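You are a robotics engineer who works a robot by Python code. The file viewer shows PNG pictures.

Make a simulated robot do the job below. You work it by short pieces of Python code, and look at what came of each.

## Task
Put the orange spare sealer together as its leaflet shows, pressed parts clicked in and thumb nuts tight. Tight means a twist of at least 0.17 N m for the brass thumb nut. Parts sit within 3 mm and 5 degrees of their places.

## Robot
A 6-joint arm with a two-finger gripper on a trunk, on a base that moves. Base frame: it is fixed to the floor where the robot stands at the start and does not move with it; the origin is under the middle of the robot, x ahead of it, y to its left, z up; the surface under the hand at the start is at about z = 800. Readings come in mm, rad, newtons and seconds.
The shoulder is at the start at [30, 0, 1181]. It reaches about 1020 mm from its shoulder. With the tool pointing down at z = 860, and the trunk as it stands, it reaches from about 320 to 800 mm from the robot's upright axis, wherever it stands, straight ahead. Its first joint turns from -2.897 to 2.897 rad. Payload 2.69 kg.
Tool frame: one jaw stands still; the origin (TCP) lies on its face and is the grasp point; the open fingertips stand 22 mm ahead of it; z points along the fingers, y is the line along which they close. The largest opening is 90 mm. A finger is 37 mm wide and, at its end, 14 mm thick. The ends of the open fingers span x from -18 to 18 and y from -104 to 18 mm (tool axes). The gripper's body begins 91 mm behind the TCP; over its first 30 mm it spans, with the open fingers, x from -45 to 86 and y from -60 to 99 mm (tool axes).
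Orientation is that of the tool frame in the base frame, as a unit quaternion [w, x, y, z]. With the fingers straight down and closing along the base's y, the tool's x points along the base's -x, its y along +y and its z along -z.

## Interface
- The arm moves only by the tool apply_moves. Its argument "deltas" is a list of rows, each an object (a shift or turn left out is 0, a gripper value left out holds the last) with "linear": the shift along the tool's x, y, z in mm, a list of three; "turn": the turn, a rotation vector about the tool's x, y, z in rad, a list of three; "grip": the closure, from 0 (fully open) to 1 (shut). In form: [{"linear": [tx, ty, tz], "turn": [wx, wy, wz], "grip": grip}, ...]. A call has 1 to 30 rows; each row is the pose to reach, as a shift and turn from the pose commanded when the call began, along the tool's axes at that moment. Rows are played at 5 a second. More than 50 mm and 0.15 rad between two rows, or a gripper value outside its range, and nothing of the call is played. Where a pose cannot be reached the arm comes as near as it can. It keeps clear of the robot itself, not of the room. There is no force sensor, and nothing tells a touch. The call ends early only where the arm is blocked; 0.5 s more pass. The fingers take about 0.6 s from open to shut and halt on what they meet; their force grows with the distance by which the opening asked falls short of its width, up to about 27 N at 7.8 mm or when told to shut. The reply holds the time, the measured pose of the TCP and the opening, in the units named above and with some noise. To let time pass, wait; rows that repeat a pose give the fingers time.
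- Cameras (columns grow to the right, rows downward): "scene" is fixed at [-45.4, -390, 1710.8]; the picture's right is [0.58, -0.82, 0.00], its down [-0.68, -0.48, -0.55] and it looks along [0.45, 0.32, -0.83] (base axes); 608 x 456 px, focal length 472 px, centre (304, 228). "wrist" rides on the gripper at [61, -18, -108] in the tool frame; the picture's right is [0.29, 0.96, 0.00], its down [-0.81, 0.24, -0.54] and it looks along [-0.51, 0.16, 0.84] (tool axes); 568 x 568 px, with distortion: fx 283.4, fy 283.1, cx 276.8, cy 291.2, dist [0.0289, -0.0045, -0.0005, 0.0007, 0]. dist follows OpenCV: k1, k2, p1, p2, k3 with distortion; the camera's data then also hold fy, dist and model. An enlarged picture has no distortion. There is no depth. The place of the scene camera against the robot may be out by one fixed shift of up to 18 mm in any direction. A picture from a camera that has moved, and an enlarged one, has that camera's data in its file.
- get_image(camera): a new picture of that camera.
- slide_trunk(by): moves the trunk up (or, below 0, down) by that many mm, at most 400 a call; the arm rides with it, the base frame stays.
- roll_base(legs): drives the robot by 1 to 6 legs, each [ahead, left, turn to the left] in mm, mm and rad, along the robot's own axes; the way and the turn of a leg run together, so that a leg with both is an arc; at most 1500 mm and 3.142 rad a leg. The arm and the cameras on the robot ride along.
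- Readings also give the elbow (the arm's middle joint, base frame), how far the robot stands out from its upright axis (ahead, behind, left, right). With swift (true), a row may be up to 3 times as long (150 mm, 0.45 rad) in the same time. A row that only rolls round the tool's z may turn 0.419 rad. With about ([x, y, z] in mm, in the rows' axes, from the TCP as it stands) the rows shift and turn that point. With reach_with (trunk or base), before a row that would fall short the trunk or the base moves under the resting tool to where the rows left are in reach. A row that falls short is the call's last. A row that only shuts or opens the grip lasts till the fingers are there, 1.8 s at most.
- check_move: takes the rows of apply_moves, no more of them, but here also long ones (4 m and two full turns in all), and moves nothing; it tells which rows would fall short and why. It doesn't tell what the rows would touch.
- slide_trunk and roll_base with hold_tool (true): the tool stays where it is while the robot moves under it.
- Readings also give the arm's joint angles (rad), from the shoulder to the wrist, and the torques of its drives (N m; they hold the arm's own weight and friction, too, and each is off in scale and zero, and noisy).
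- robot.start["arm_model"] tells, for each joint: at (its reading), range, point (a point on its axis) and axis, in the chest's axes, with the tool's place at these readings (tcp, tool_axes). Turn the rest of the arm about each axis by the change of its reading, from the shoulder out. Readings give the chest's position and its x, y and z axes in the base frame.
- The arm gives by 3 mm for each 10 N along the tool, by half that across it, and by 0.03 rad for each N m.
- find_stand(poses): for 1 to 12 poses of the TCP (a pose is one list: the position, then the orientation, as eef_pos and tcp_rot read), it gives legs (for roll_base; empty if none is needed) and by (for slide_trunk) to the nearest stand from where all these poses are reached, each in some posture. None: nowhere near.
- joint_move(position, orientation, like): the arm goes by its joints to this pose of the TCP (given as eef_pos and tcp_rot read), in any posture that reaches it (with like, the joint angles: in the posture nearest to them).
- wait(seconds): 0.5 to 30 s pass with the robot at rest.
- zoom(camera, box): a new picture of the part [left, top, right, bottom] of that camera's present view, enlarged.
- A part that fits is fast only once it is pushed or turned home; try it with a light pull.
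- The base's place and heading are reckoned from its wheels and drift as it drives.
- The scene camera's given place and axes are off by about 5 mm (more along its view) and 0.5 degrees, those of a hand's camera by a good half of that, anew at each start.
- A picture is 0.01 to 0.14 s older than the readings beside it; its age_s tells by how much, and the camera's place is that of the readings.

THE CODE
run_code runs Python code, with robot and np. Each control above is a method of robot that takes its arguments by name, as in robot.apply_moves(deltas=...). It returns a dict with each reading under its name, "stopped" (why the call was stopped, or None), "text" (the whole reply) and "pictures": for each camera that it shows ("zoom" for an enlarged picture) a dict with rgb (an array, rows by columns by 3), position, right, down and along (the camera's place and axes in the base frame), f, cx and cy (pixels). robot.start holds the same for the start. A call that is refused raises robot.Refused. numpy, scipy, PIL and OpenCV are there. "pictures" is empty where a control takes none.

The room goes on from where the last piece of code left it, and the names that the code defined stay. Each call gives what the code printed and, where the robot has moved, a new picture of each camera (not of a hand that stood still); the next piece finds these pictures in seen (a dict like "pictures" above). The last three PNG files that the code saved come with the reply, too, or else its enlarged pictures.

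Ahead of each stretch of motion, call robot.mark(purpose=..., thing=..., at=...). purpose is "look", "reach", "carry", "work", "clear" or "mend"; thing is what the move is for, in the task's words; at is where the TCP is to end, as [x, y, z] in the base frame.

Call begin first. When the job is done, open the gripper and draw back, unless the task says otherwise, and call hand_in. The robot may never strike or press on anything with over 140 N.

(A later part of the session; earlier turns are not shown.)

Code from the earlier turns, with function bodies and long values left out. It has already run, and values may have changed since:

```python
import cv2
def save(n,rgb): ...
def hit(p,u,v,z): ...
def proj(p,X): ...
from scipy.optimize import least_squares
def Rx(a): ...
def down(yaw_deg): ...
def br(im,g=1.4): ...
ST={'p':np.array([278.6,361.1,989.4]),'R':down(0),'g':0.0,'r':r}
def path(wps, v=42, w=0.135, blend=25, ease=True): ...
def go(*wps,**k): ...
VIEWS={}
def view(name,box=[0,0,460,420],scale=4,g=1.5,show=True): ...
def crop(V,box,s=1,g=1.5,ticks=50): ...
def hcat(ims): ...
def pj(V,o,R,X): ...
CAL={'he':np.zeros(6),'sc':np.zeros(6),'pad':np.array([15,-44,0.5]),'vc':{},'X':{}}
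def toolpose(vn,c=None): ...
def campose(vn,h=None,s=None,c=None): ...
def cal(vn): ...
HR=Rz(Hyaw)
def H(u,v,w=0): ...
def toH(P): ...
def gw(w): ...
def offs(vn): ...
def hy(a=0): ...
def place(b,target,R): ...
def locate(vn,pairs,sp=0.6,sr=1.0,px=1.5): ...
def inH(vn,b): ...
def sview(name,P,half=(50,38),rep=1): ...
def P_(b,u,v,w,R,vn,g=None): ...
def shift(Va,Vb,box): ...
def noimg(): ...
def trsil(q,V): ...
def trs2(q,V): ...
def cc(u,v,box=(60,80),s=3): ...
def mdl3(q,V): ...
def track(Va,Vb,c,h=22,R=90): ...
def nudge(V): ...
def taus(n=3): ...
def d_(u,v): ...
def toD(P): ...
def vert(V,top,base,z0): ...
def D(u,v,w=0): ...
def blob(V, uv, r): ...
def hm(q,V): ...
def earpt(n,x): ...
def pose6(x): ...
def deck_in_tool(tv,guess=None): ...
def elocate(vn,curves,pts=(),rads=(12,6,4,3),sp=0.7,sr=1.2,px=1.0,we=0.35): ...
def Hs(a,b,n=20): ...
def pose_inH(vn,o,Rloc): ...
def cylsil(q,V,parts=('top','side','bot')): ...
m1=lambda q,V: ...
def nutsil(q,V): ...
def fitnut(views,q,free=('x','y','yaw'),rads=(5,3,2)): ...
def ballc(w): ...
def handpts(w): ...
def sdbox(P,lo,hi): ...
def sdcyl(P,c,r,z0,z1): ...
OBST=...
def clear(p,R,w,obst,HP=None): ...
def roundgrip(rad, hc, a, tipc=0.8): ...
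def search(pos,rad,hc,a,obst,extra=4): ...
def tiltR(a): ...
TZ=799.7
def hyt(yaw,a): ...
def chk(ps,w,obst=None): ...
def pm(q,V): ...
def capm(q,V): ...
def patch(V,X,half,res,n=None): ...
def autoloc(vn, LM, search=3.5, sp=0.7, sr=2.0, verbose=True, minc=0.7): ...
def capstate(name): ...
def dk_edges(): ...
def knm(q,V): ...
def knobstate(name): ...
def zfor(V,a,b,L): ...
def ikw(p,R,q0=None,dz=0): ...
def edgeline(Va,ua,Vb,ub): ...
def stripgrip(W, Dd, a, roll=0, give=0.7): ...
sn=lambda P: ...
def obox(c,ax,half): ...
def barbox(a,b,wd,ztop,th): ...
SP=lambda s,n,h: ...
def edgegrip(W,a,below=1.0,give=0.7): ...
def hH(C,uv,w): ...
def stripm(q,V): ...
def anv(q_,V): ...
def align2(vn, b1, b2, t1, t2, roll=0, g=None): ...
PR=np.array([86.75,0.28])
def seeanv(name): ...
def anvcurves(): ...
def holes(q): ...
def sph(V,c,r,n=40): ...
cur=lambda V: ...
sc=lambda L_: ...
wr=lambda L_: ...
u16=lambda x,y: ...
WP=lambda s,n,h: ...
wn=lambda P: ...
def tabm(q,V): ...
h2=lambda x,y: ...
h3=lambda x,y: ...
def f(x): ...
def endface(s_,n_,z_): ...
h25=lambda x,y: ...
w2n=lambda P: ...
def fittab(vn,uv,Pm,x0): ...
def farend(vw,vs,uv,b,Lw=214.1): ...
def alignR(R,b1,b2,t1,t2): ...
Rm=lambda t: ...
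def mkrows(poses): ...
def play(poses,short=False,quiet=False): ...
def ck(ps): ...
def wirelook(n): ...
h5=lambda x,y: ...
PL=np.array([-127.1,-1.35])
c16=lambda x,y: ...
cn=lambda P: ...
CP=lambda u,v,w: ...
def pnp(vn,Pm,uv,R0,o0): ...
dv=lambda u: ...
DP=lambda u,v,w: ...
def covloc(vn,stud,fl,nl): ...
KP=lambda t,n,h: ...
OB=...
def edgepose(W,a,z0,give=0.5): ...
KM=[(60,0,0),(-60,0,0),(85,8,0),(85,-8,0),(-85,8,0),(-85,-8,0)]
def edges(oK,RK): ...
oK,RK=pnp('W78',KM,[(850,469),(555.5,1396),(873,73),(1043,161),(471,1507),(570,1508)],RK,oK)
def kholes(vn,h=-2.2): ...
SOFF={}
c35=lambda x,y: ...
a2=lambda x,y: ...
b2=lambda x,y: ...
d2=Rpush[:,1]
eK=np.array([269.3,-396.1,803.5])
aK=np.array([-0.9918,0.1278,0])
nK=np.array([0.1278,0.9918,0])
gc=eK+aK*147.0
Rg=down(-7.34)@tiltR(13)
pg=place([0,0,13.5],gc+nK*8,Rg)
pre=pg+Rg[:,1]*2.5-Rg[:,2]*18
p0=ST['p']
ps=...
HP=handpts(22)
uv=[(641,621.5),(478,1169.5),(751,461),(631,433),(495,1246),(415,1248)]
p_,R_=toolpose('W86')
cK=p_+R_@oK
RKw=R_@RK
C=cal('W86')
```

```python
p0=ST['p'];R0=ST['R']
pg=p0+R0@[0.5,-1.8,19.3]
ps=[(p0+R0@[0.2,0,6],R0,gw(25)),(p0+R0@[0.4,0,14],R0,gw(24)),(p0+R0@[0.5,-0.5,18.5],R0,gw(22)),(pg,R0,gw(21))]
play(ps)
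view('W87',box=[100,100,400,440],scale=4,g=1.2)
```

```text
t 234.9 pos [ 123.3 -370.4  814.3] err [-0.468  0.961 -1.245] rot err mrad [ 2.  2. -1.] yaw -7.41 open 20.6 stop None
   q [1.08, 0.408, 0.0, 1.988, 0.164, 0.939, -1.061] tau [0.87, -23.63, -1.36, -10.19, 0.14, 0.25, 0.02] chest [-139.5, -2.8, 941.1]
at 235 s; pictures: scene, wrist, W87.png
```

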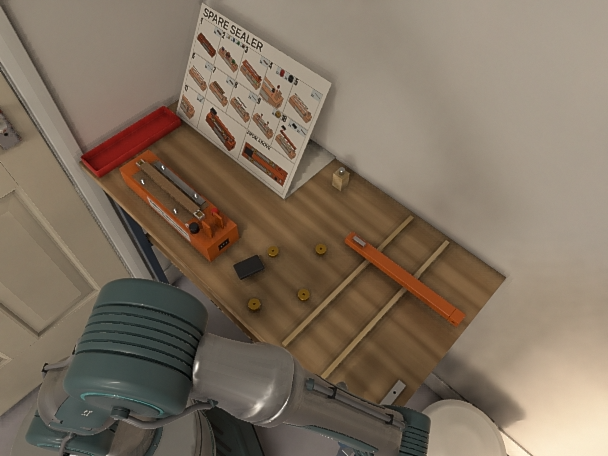

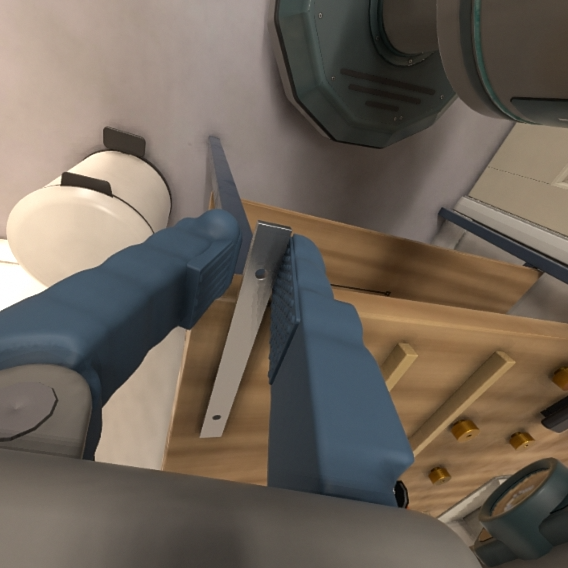

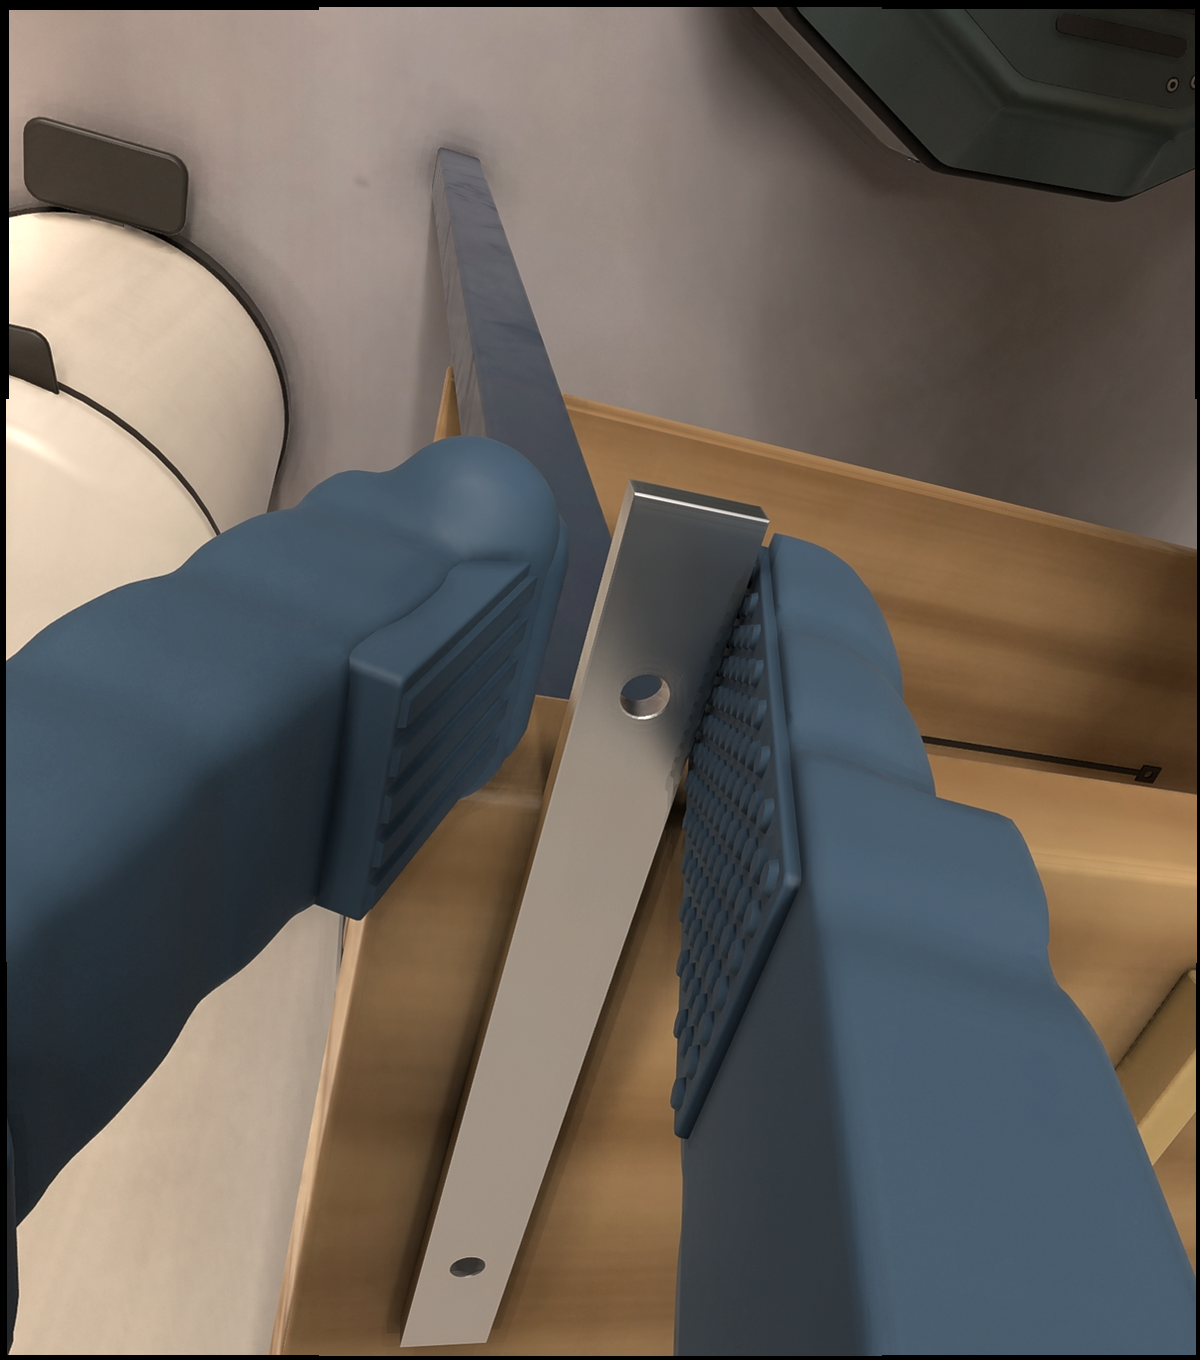

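```python
uv=[(645,696.5),(467.5,1267),(769,521),(635,493),(486,1342),(401,1346.5)]
oK,RK=pnp('W87',KM,uv,Rx(np.radians(13)),[-62,-10,12]);edges(oK,RK)
p_,R_=toolpose('W87');print((p_+R_@oK).round(2),(R_@RK).round(4))
```

```text
pnp [-63.7   -8.07  11.42   2.93  -1.54  -2.96] res [-0.1 -0.3  0.4 -0.2  0.2  0.2 -0.2  0.1  0.4 -0.  -0.8  0.2]
pad edge [ 0.02 -0.47 13.34] ball edge [ -0.02 -16.05   9.69] alpha 13.2 (np.float64(14.3), np.float64(22.0))
[ 186.32 -385.05  802.68] [[-0.992  0.127  0.001]
 [ 0.127  0.992  0.   ]
 [-0.001  0.    -1.   ]]
at 235 s; pictures: none, as the robot has not moved
```

```python
p0=ST['p'];R0=ST['R']
play([(p0,R0,gw(9.3))],short=True)
robot.mark(purpose='carry',thing='second clamp strip',at=H(-80,-21,97).tolist())
play([(p0+[0,0,2.5],R0,ST['g']),(p0+[0.5,0,8],R0,ST['g']),(p0+[1,0,13],R0,ST['g'])])
view('W88',box=[100,100,400,460],scale=4,g=1.2)
```

```text
t 235.8 pos [ 123.5 -370.1  814.3] err [-0.268  1.261 -1.245] rot err mrad [ 6.  4. -0.] yaw -7.42 open 15.1 stop None
t 236.8 pos [ 124.  -371.8  827.7] err [-0.768 -0.439 -0.845] rot err mrad [ 6.  4. -0.] yaw -7.42 open 15.1 stop None
   q [1.079, 0.391, 0.0, 1.977, 0.159, 0.97, -1.052] tau [0.33, -23.09, -1.26, -10.8, 0.25, 0.17, 0.11] chest [-139.6, -2.6, 941.1]
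at 237 s; pictures: scene, wrist, W88.png
```

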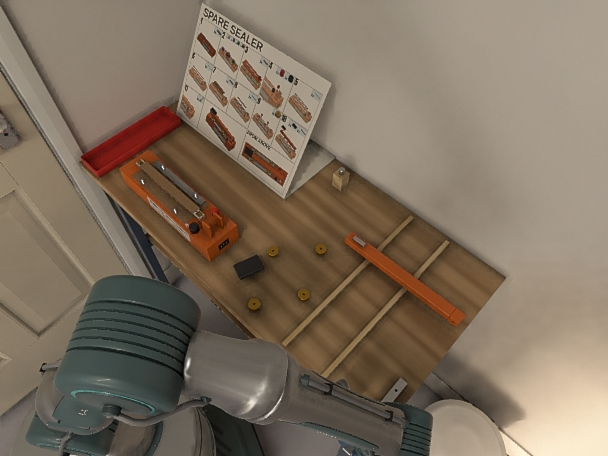

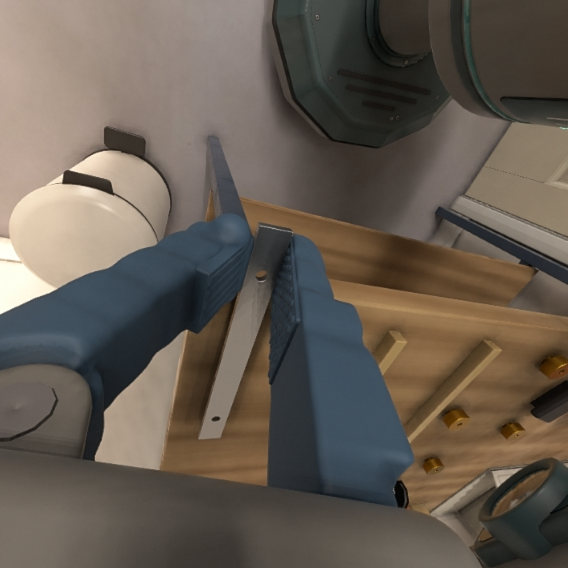

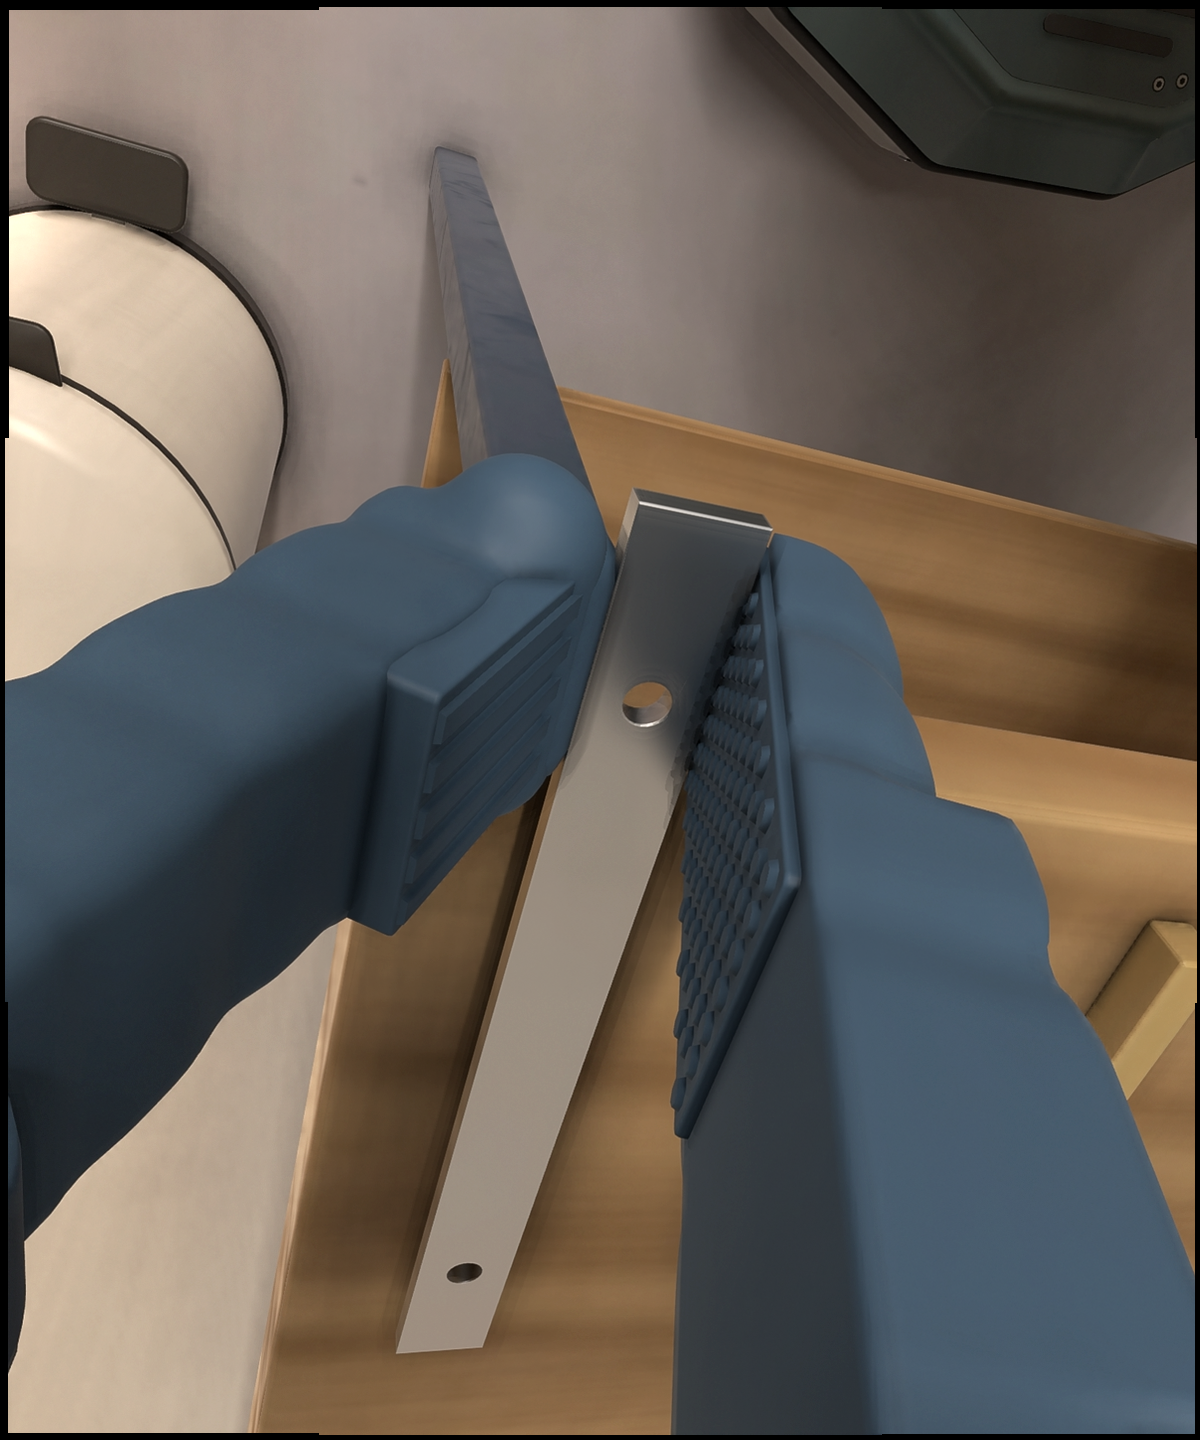

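```python
uv=[(647.5,704.5),(464.5,1272.5),(773,530),(637.5,501),(482,1347),(396,1353.5)]
oK,RK=pnp('W88',KM,uv,Rx(np.radians(13)),[-62,-10,12]);edges(oK,RK)
hN=oK+RK@[60,0,4];hF=oK+RK@[-60,0,4]   # hole bottoms in the tool frame
print(hN,hF)
sNL=toH(np.array(CAL['X']['sNL']));sNR=toH(np.array(CAL['X']['sNR']));print(sNL,sNR)
Rp=alignR(hy(-90)@tiltR(24),hN,hF,(-80,-29,0),(40,-29,0))
pp=place(hN,H(-80,-29,88),Rp);print(pp,ikw(pp,Rp),clear(toH(pp),HR.T@Rp,15,OBST))
p0=ST['p']
wps=[(p0+[25,15,40],down(-9)@tiltR(13),None),(np.array([215,-120,935.]),down(-48)@tiltR(17),None),(H(70,-34,142),down(-88)@tiltR(22),None),(pp+[-2,-12,16],Rp,None),(pp,Rp,None)]
ps=path(wps,blend=35,v=40);ck(ps);chk(ps,15)
KP=np.array([oK+RK@[x_,y_,4] for x_ in np.linspace(-85,85,35) for y_ in (-8,0,8)])
print([round(clear(toH(p_),HR.T@R_,0,OBST,(KP,np.zeros(len(KP))))[0]) for p_,R_,g_ in ps])
print([round(float((KP@R_.T+p_)[:,2].min())) for p_,R_,g_ in ps])
```

```text
pnp [-64.04  -8.07  10.24  13.87   0.47   3.24] res [-0.9 -0.  -0.1  0.5 -0.1 -0.5  0.8  0.4  0.4  0.2 -0.1 -0.7]
pad edge [-0.02 -0.09 12.12] ball edge [  0.02 -15.63   8.31] alpha 13.8 (np.float64(14.8), np.float64(12.9))
[-4.033 -8.831 14.1  ] [-124.032   -9.22    14.154]
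[-79.931 -28.828  79.099] [ 40.036 -29.014  79.   ]
[300.86  316.956 903.495] (array([-0.81,  0.27,  0.  ,  1.98, -0.53,  0.72,  2.89]), np.float64(0.0)) (7.844481202262091, 'hat')
21 every row is in reach
least clearance (7.84448120226209, 'hat')
[469, 453, 422, 383, 344, 304, 264, 225, 186, 146, 108, 71, 41, 27, 23, 22, 17, 11, 20, 19, 9]
[823, 848, 862, 873, 883, 893, 903, 913, 918, 919, 920, 921, 921, 922, 923, 922, 918, 912, 906, 896, 886]
at 237 s; pictures: scene, wrist
```

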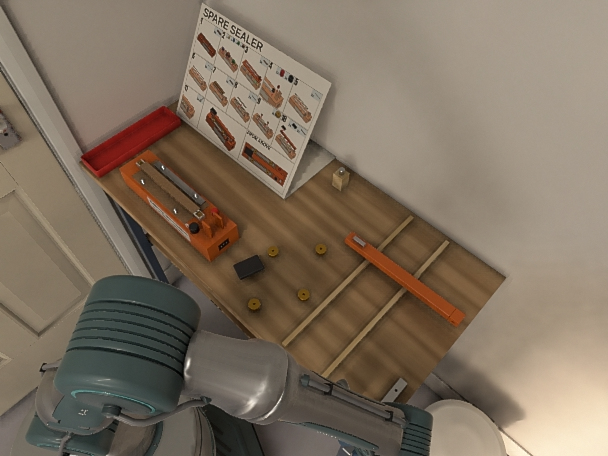

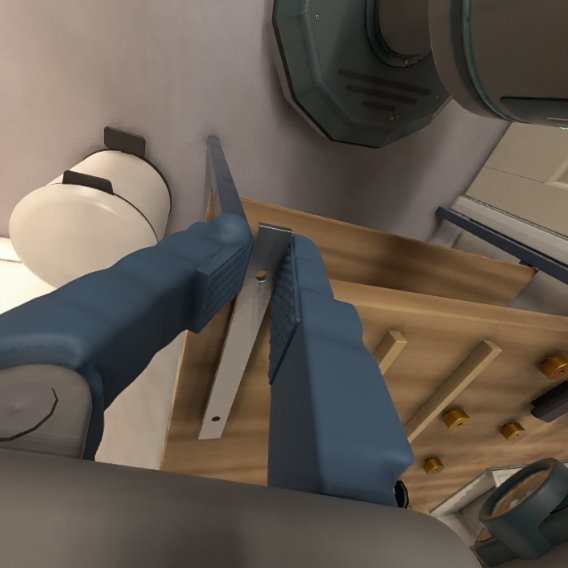

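```python
play(ps)
view('W89',box=[100,100,400,460],scale=4,g=1.5);C=sview('S89',H(-20,-29,80),half=(50,50));save('S89.png',cv2.resize(br(C['rgb'],1.3),None,fx=2,fy=2,interpolation=cv2.INTER_CUBIC))
```

```text
t 242.1 pos [299.8 315.9 905.2] err [-1.06  -1.056  1.705] rot err mrad [-1.  1.  5.] yaw -97.34 open 15.1 stop None
   q [-0.808, 0.241, 0.0, 2.002, -0.529, 0.714, 2.885] tau [0.74, -21.42, -1.42, -11.95, -0.47, -0.14, 0.09] chest [-139.6, 0.4, 941.0]
at 242 s; pictures: scene, wrist, W89.png, S89.png
```

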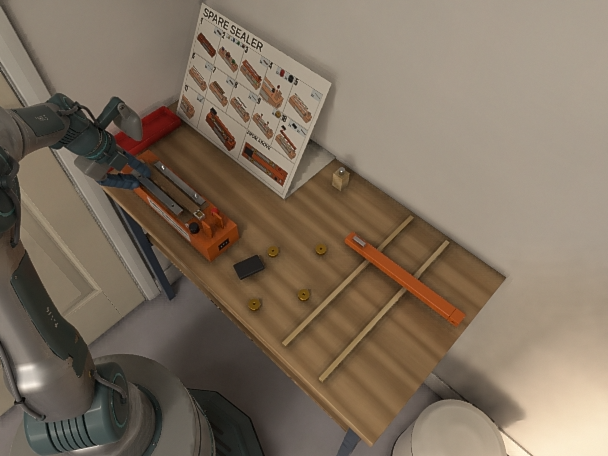

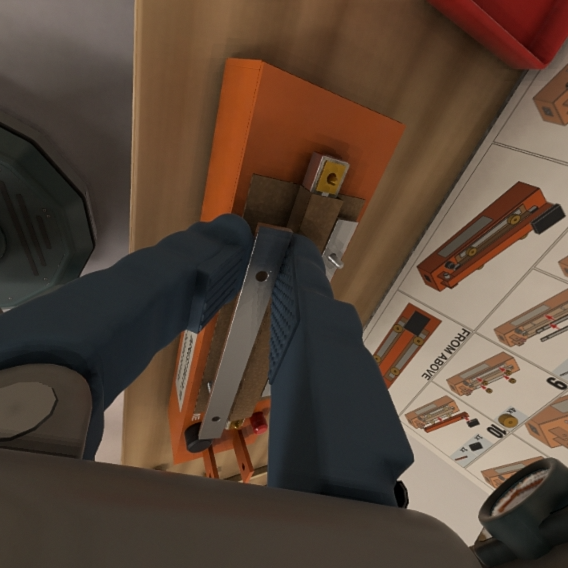

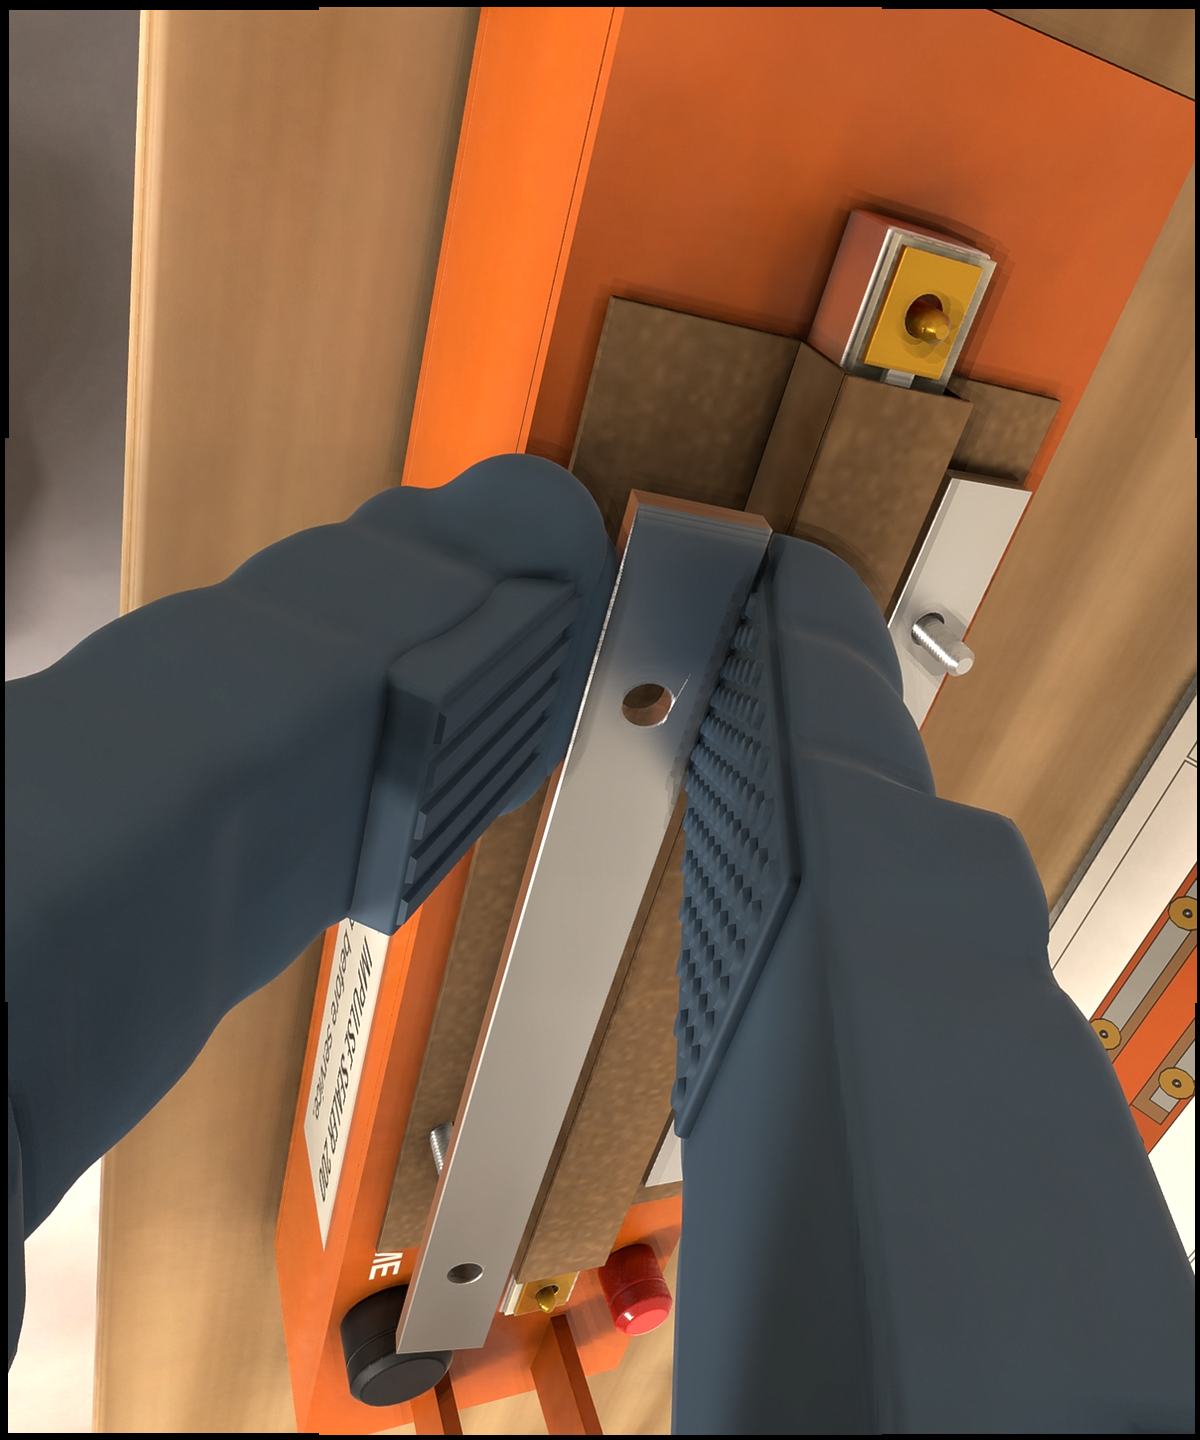

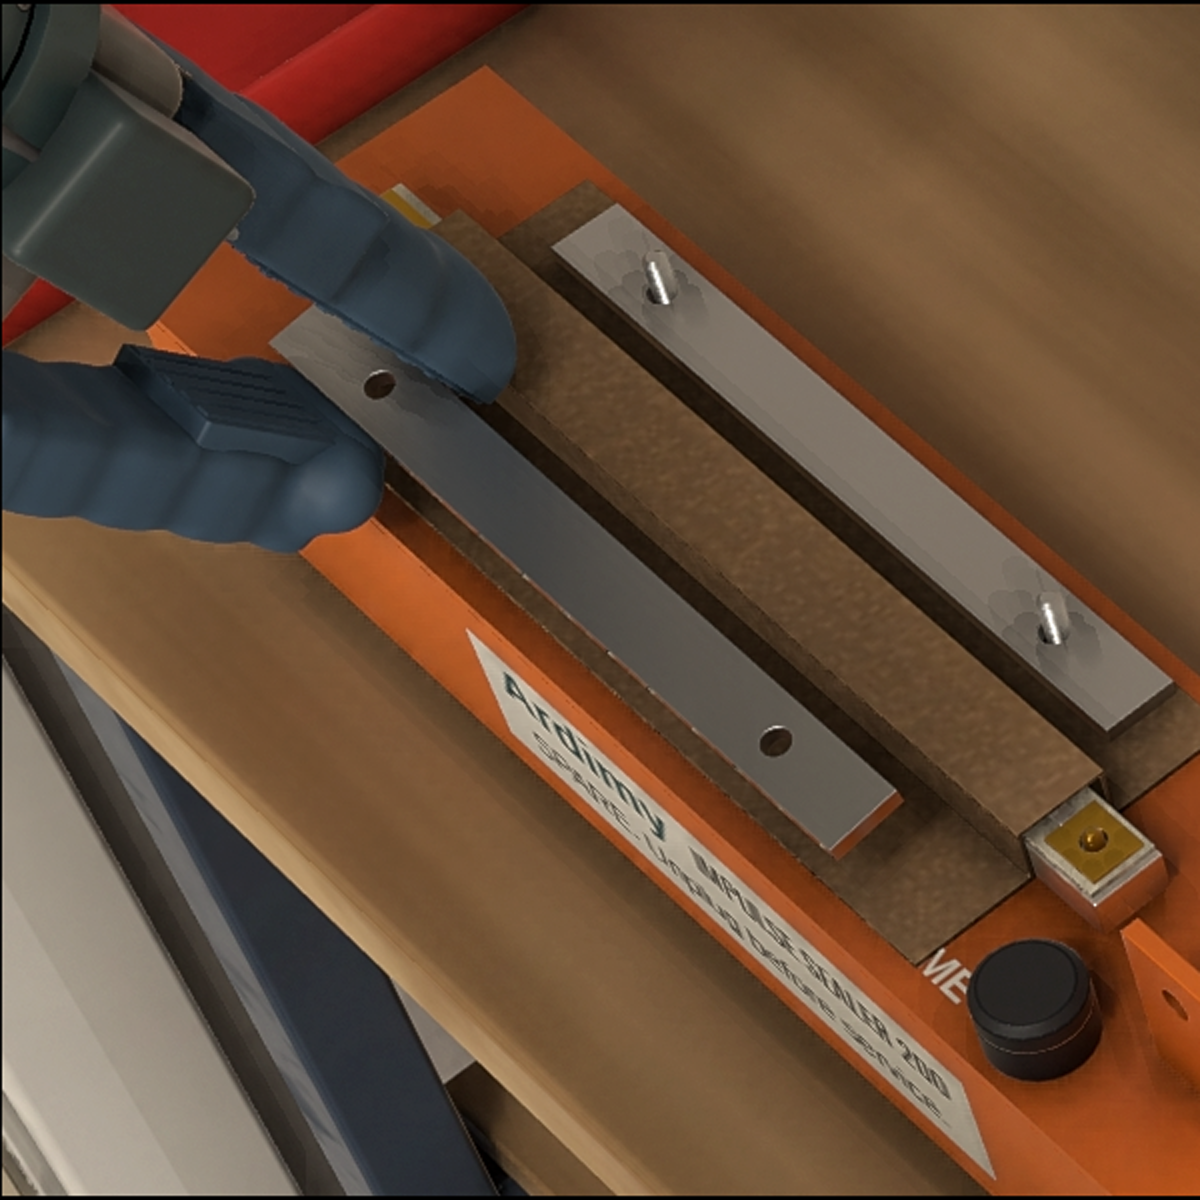

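```python
C=cal('W89')
save('a.png',hcat([crop(C,[890,280,1000,380],5,1.4),crop(C,[900,600,1000,700],5,1.2),crop(C,[500,1260,680,1360],4,1.6)]))
print(PL,PR,toH(np.array(CAL['X']['sFL'])))
print(proj(C,[H(*PL[:2],79),H(-80,29,79),H(*PR[:2],79),H(104,29.6,79.3),H(104,-28.6,79.3),H(40,-29,65)]).round(1))
```

```text
[-127.1    -1.35] [86.75  0.28] [-80.215  28.919  78.242]
[[ 925.3  316.5]
 [ 957.4  660.4]
 [ 544.7 1301.7]
 [ 644.4 1316.9]
 [ 400.  1377.5]
 [ 436.  1131.9]]
at 242 s; pictures: a.png
```

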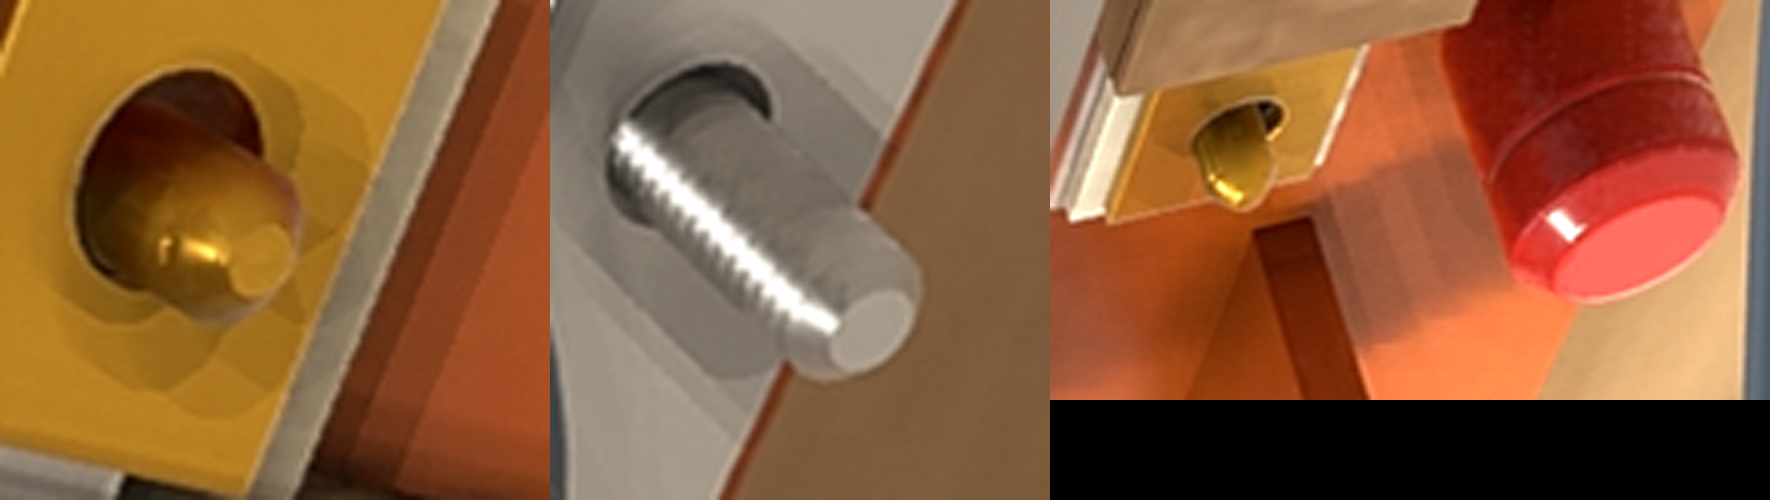

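```python
view('W89b',box=[160,30,430,490],scale=4,show=False);C=cal('W89b')
pts=[DP(-160,-42.5,63.3),DP(-160,42.5,63.3),H(*PL,79),H(-80,29,79),H(*PR,79),H(104,29.6,79.3),H(104,-28.6,79.3),DP(160,42.5,63.3)]
print(np.array(pts).round(1));uvp=proj(C,pts);print(uvp.round(1))
ims=[]
for q in uvp:
    l,t=int(q[0])-40,int(q[1])-40;im=crop(C,[l,t,l+80,t+80],5,1.6).copy();cv2.circle(im,(int((q[0]-l+.5)*5),int((q[1]-t+.5)*5)),3,(0,255,255),-1);ims.append(np.pad(im,((0,400-im.shape[0]),(0,400-im.shape[1]),(0,0))));print(l,t)
save('a.png',np.vstack([hcat(ims[:4]),hcat(ims[4:])]))
```

```text
[[294.  394.4 862.3]
 [378.3 383.4 862.3]
 [331.8 356.1 878. ]
 [355.5 305.3 878. ]
 [304.3 144.1 878. ]
 [331.  123.  878.3]
 [273.3 130.9 878.3]
 [337.   66.1 862.3]]
[[ 396.2  123.2]
 [ 967.   375.4]
 [ 685.3  596.5]
 [ 717.4  940.4]
 [ 304.7 1581.7]
 [ 404.4 1596.9]
 [ 160.  1657.5]
 [ 375.4 1642.8]]
356 83
927 335
645 556
677 900
264 1541
364 1556
119 1617
335 1602
at 242 s; pictures: a.png
```

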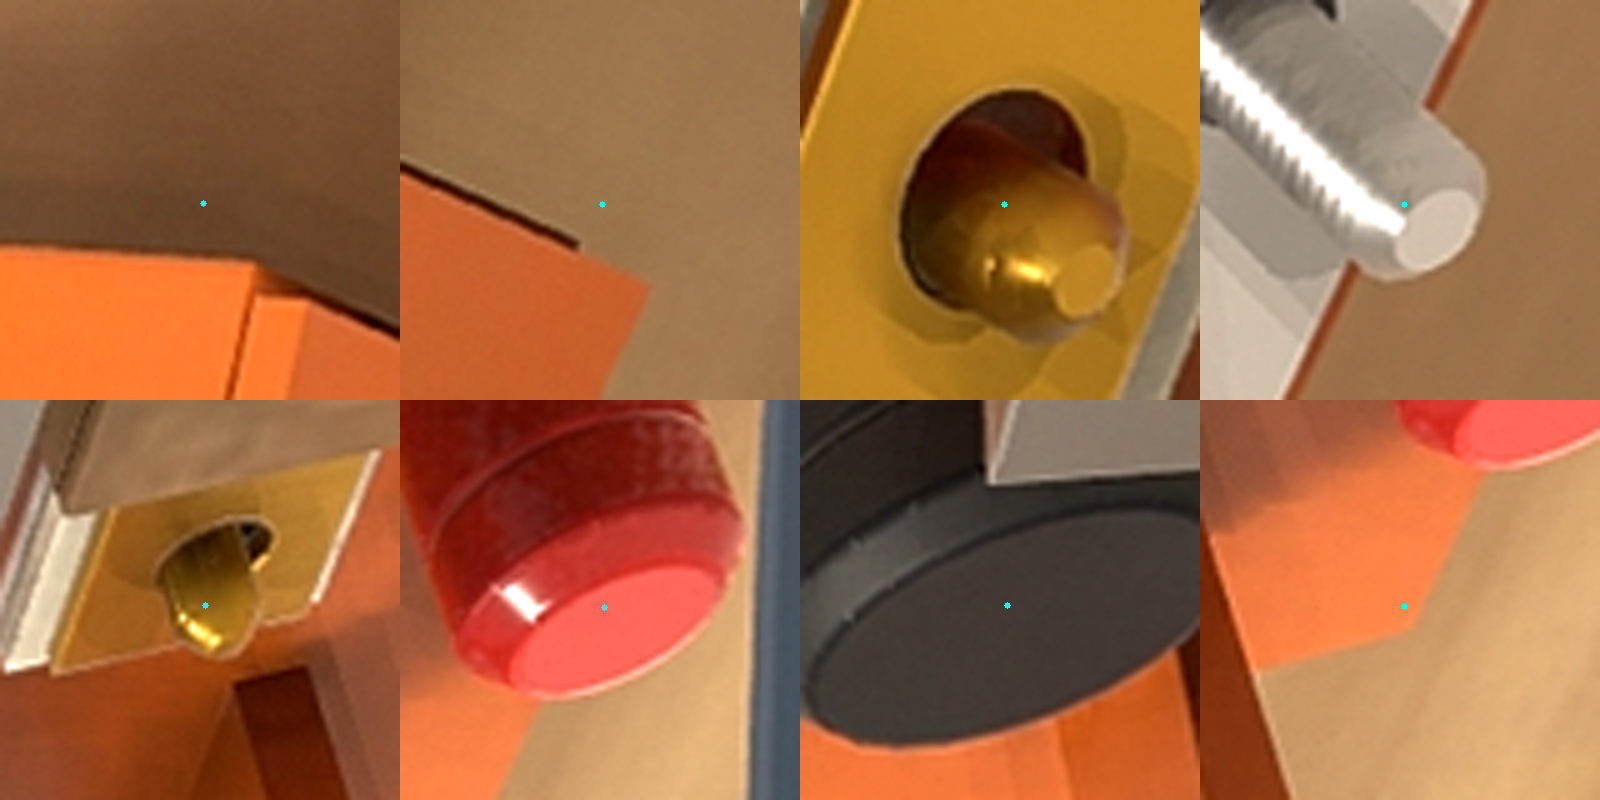

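```python
dd=np.array([(21,19),(10,16.6),(16.2,15.2),(6.4,5.2),(2.6,9),(2.8,3.8),(2.6,4),(1.6,4.6)])
obs=uvp+dd
locate('W89b',list(zip(pts,obs)),sp=2,sr=4)
S=cal('S89')
print(proj(S,[H(-80,29,79),H(40,29,79),H(*PR,79),DP(-160,42.5,63.3)]).round(1))
save('a.png',hcat([crop(S,[305,105,355,165],8,1.4),crop(S,[500,280,550,340],8,1.4),crop(S,[520,390,570,450],8,1.4),crop(S,[220,10,270,70],8,1.4)]))
```

```text
view corr [-1.728  1.109 -0.826 -0.402 -1.28   5.899] res px [ 0.4 -0.1 -0.1 -0.3 -2.9 -1.3  1.8  4.5  0.8 -4.  -0.4  1.1  0.8  0.8 -0.8 -0.2]
[[326.4 129.6]
 [523.6 299.6]
 [544.2 415.9]
 [237.9  34.3]]
at 242 s; pictures: a.png
```

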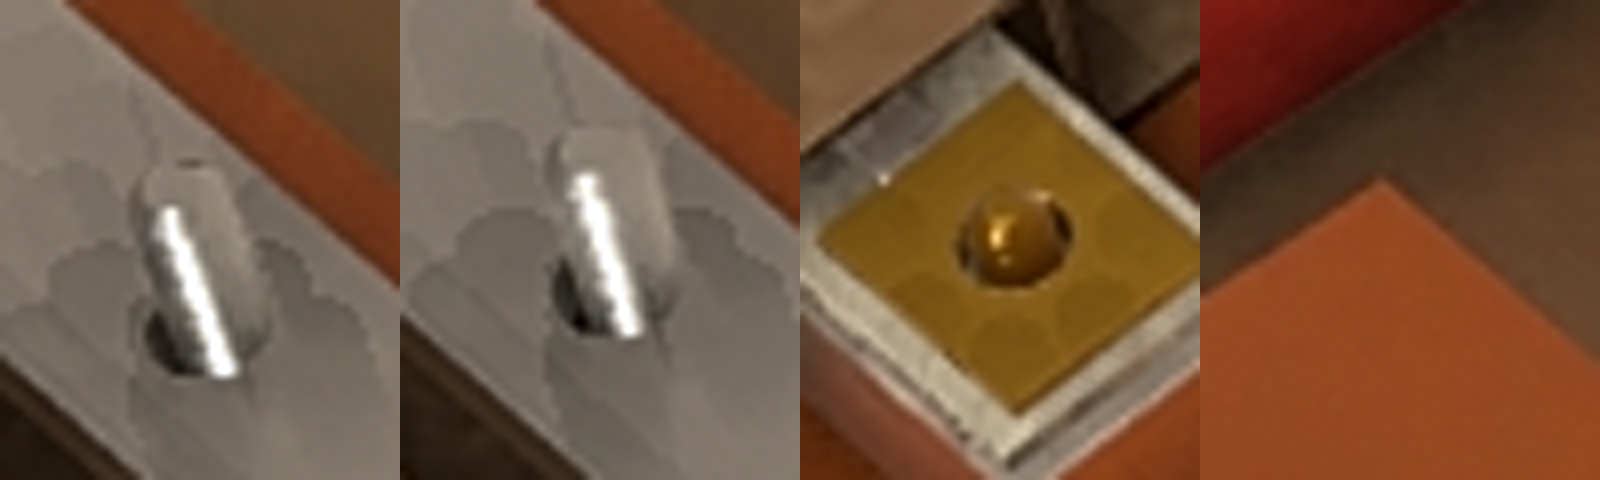

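```python
uv=[(647,705),(464.5,1272.5),(773,530),(637,501),(482,1347),(396,1353.5)]
oK,RK=pnp('W89',KM,uv,Rx(np.radians(13)),[-62,-10,12]);edges(oK,RK)
hT=[oK+RK@[60,0,0],oK+RK@[-60,0,0]]
S=cal('S89');suv=[np.array([379.5,384.5])/2-0.25-SOFF[(-80,-29)],np.array([775.5,741])/2-0.25-SOFF[(40,-29)]]
def cmp(vn):
    for b,q in zip(hT,suv):
        a=inH(vn,b);print(vn,'wrist',a.round(2),'scene at that height',hH(S,q,a[2]))
cmp('W89');cmp('W89b')
# joint fit: far stud, base of the near right stud, scene rays through both holes
def f(c):
    o,R=campose('W89b',c=c);p_,R_=toolpose('W89b',c)
    r=[(pj(VIEWS['W89b'],o,R,pts[3])-obs[3])/1.5,((pj(VIEWS['W89b'],o,R,np.array(pts))-obs)/6).ravel()]
    for b,q in zip(hT,suv): r.append((proj(S,p_+R_@b)-q)/0.6)
    return np.r_[np.concatenate(r),c[:3]/1.5,c[3:]/4]
s=least_squares(f,np.zeros(6));print(s.x.round(2),s.fun.round(1));CAL['vc']['W89']=s.x;cmp('W89')
```

```text
pnp [-63.9   -8.11   9.99  13.36   2.61   2.83] res [-0.7 -0.1 -0.2  0.7 -0.1 -0.5  0.7  0.5  0.4  0.2 -0.1 -0.7]
pad edge [-0.02 -0.16 11.73] ball edge [  0.02 -15.7    7.92] alpha 13.8 (np.float64(14.9), np.float64(10.6))
W89 wrist [-79.1  -30.73  94.44] scene at that height [-78.04 -31.72  94.44]
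W89 wrist [ 40.9  -30.22  94.33] scene at that height [ 41.18 -31.46  94.33]
W89b wrist [-79.94 -32.55  93.61] scene at that height [-78.77 -31.47  93.61]
W89b wrist [ 40.06 -31.33  93.53] scene at that height [ 40.58 -31.22  93.53]
[-0.79  0.57 -1.32 -1.65 -0.98  0.64] [ 0.5  1.2 -1.5 -1.7 -0.1 -1.6 -1.1 -1.1  0.1  0.3  0.2 -0.7  0.1  0.1  0.2  0.2  0.2 -0.2 -1.7 -0.2  0.9 -0.  -0.5  0.4 -0.9 -0.4 -0.2  0.2]
W89 wrist [-79.53 -31.57  93.12] scene at that height [-79.21 -31.33  93.12]
W89 wrist [ 40.47 -30.98  93.19] scene at that height [ 40.33 -31.12  93.19]
at 242 s; pictures: none, as the robot has not moved
```

```python
hN=oK+RK@[60,0,4];hF=oK+RK@[-60,0,4]
tg=align2('W89',hN,hF,(-80,-28.9,79.9),(40,-29,79.0),roll=1.5)
d,dR=offs('W89');pa=tg[0]+d;Ra=dR@tg[1]
print(tg[0]-ST['p'],ikw(pa,Ra),clear(toH(pa),HR.T@Ra,15,OBST),clear(toH(pa)-[0,0,1.2],HR.T@Ra,20,OBST),(HR.T@Ra@RK).round(3))
ps=path([tg],v=6);ck(ps)
```

```text
[ 1.58   0.106 -9.19 ] (array([-0.82,  0.27,  0.  ,  2.01, -0.59,  0.68,  2.96]), np.float64(0.0)) (0.9523823094420395, 'hat') (-0.21711430314934432, 'hat') [[-1.     0.002 -0.007]
 [ 0.001  0.979  0.205]
 [ 0.007  0.205 -0.979]]
4 every row is in reach
at 242 s; pictures: scene, wrist
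```

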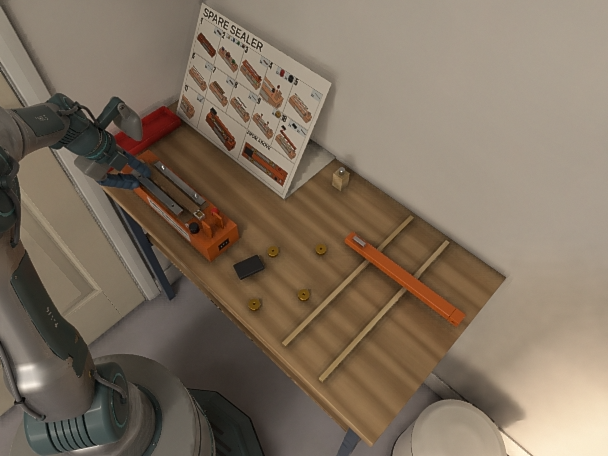

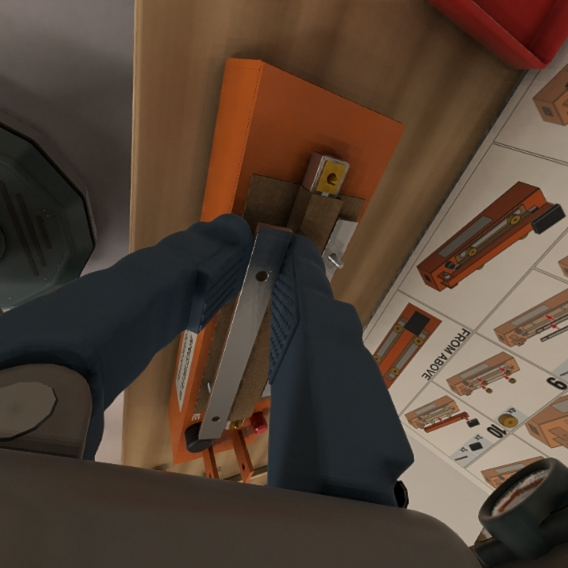

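```python
tg=(tg[0]+[0,0,0.7],tg[1],None)
go(tg,v=6)
view('W90',box=[100,100,400,460],scale=4,g=1.5);C=sview('S90',H(-20,-29,80),half=(50,50));save('S90.png',cv2.resize(br(C['rgb'],1.3),None,fx=2,fy=2,interpolation=cv2.INTER_CUBIC))
```

```text
t 243.0 pos [300.4 317.8 896.5] err [-2.04   0.738  1.495] rot err mrad [2. 5. 4.] yaw -98.00 open 15.1 stop None
   q [-0.813, 0.25, 0.0, 2.021, -0.578, 0.681, 2.944] tau [0.64, -21.8, -1.23, -11.55, -0.34, -0.23, 0.05] chest [-139.6, 0.5, 941.0]
at 243 s; pictures: scene, wrist, W90.png, S90.png
```

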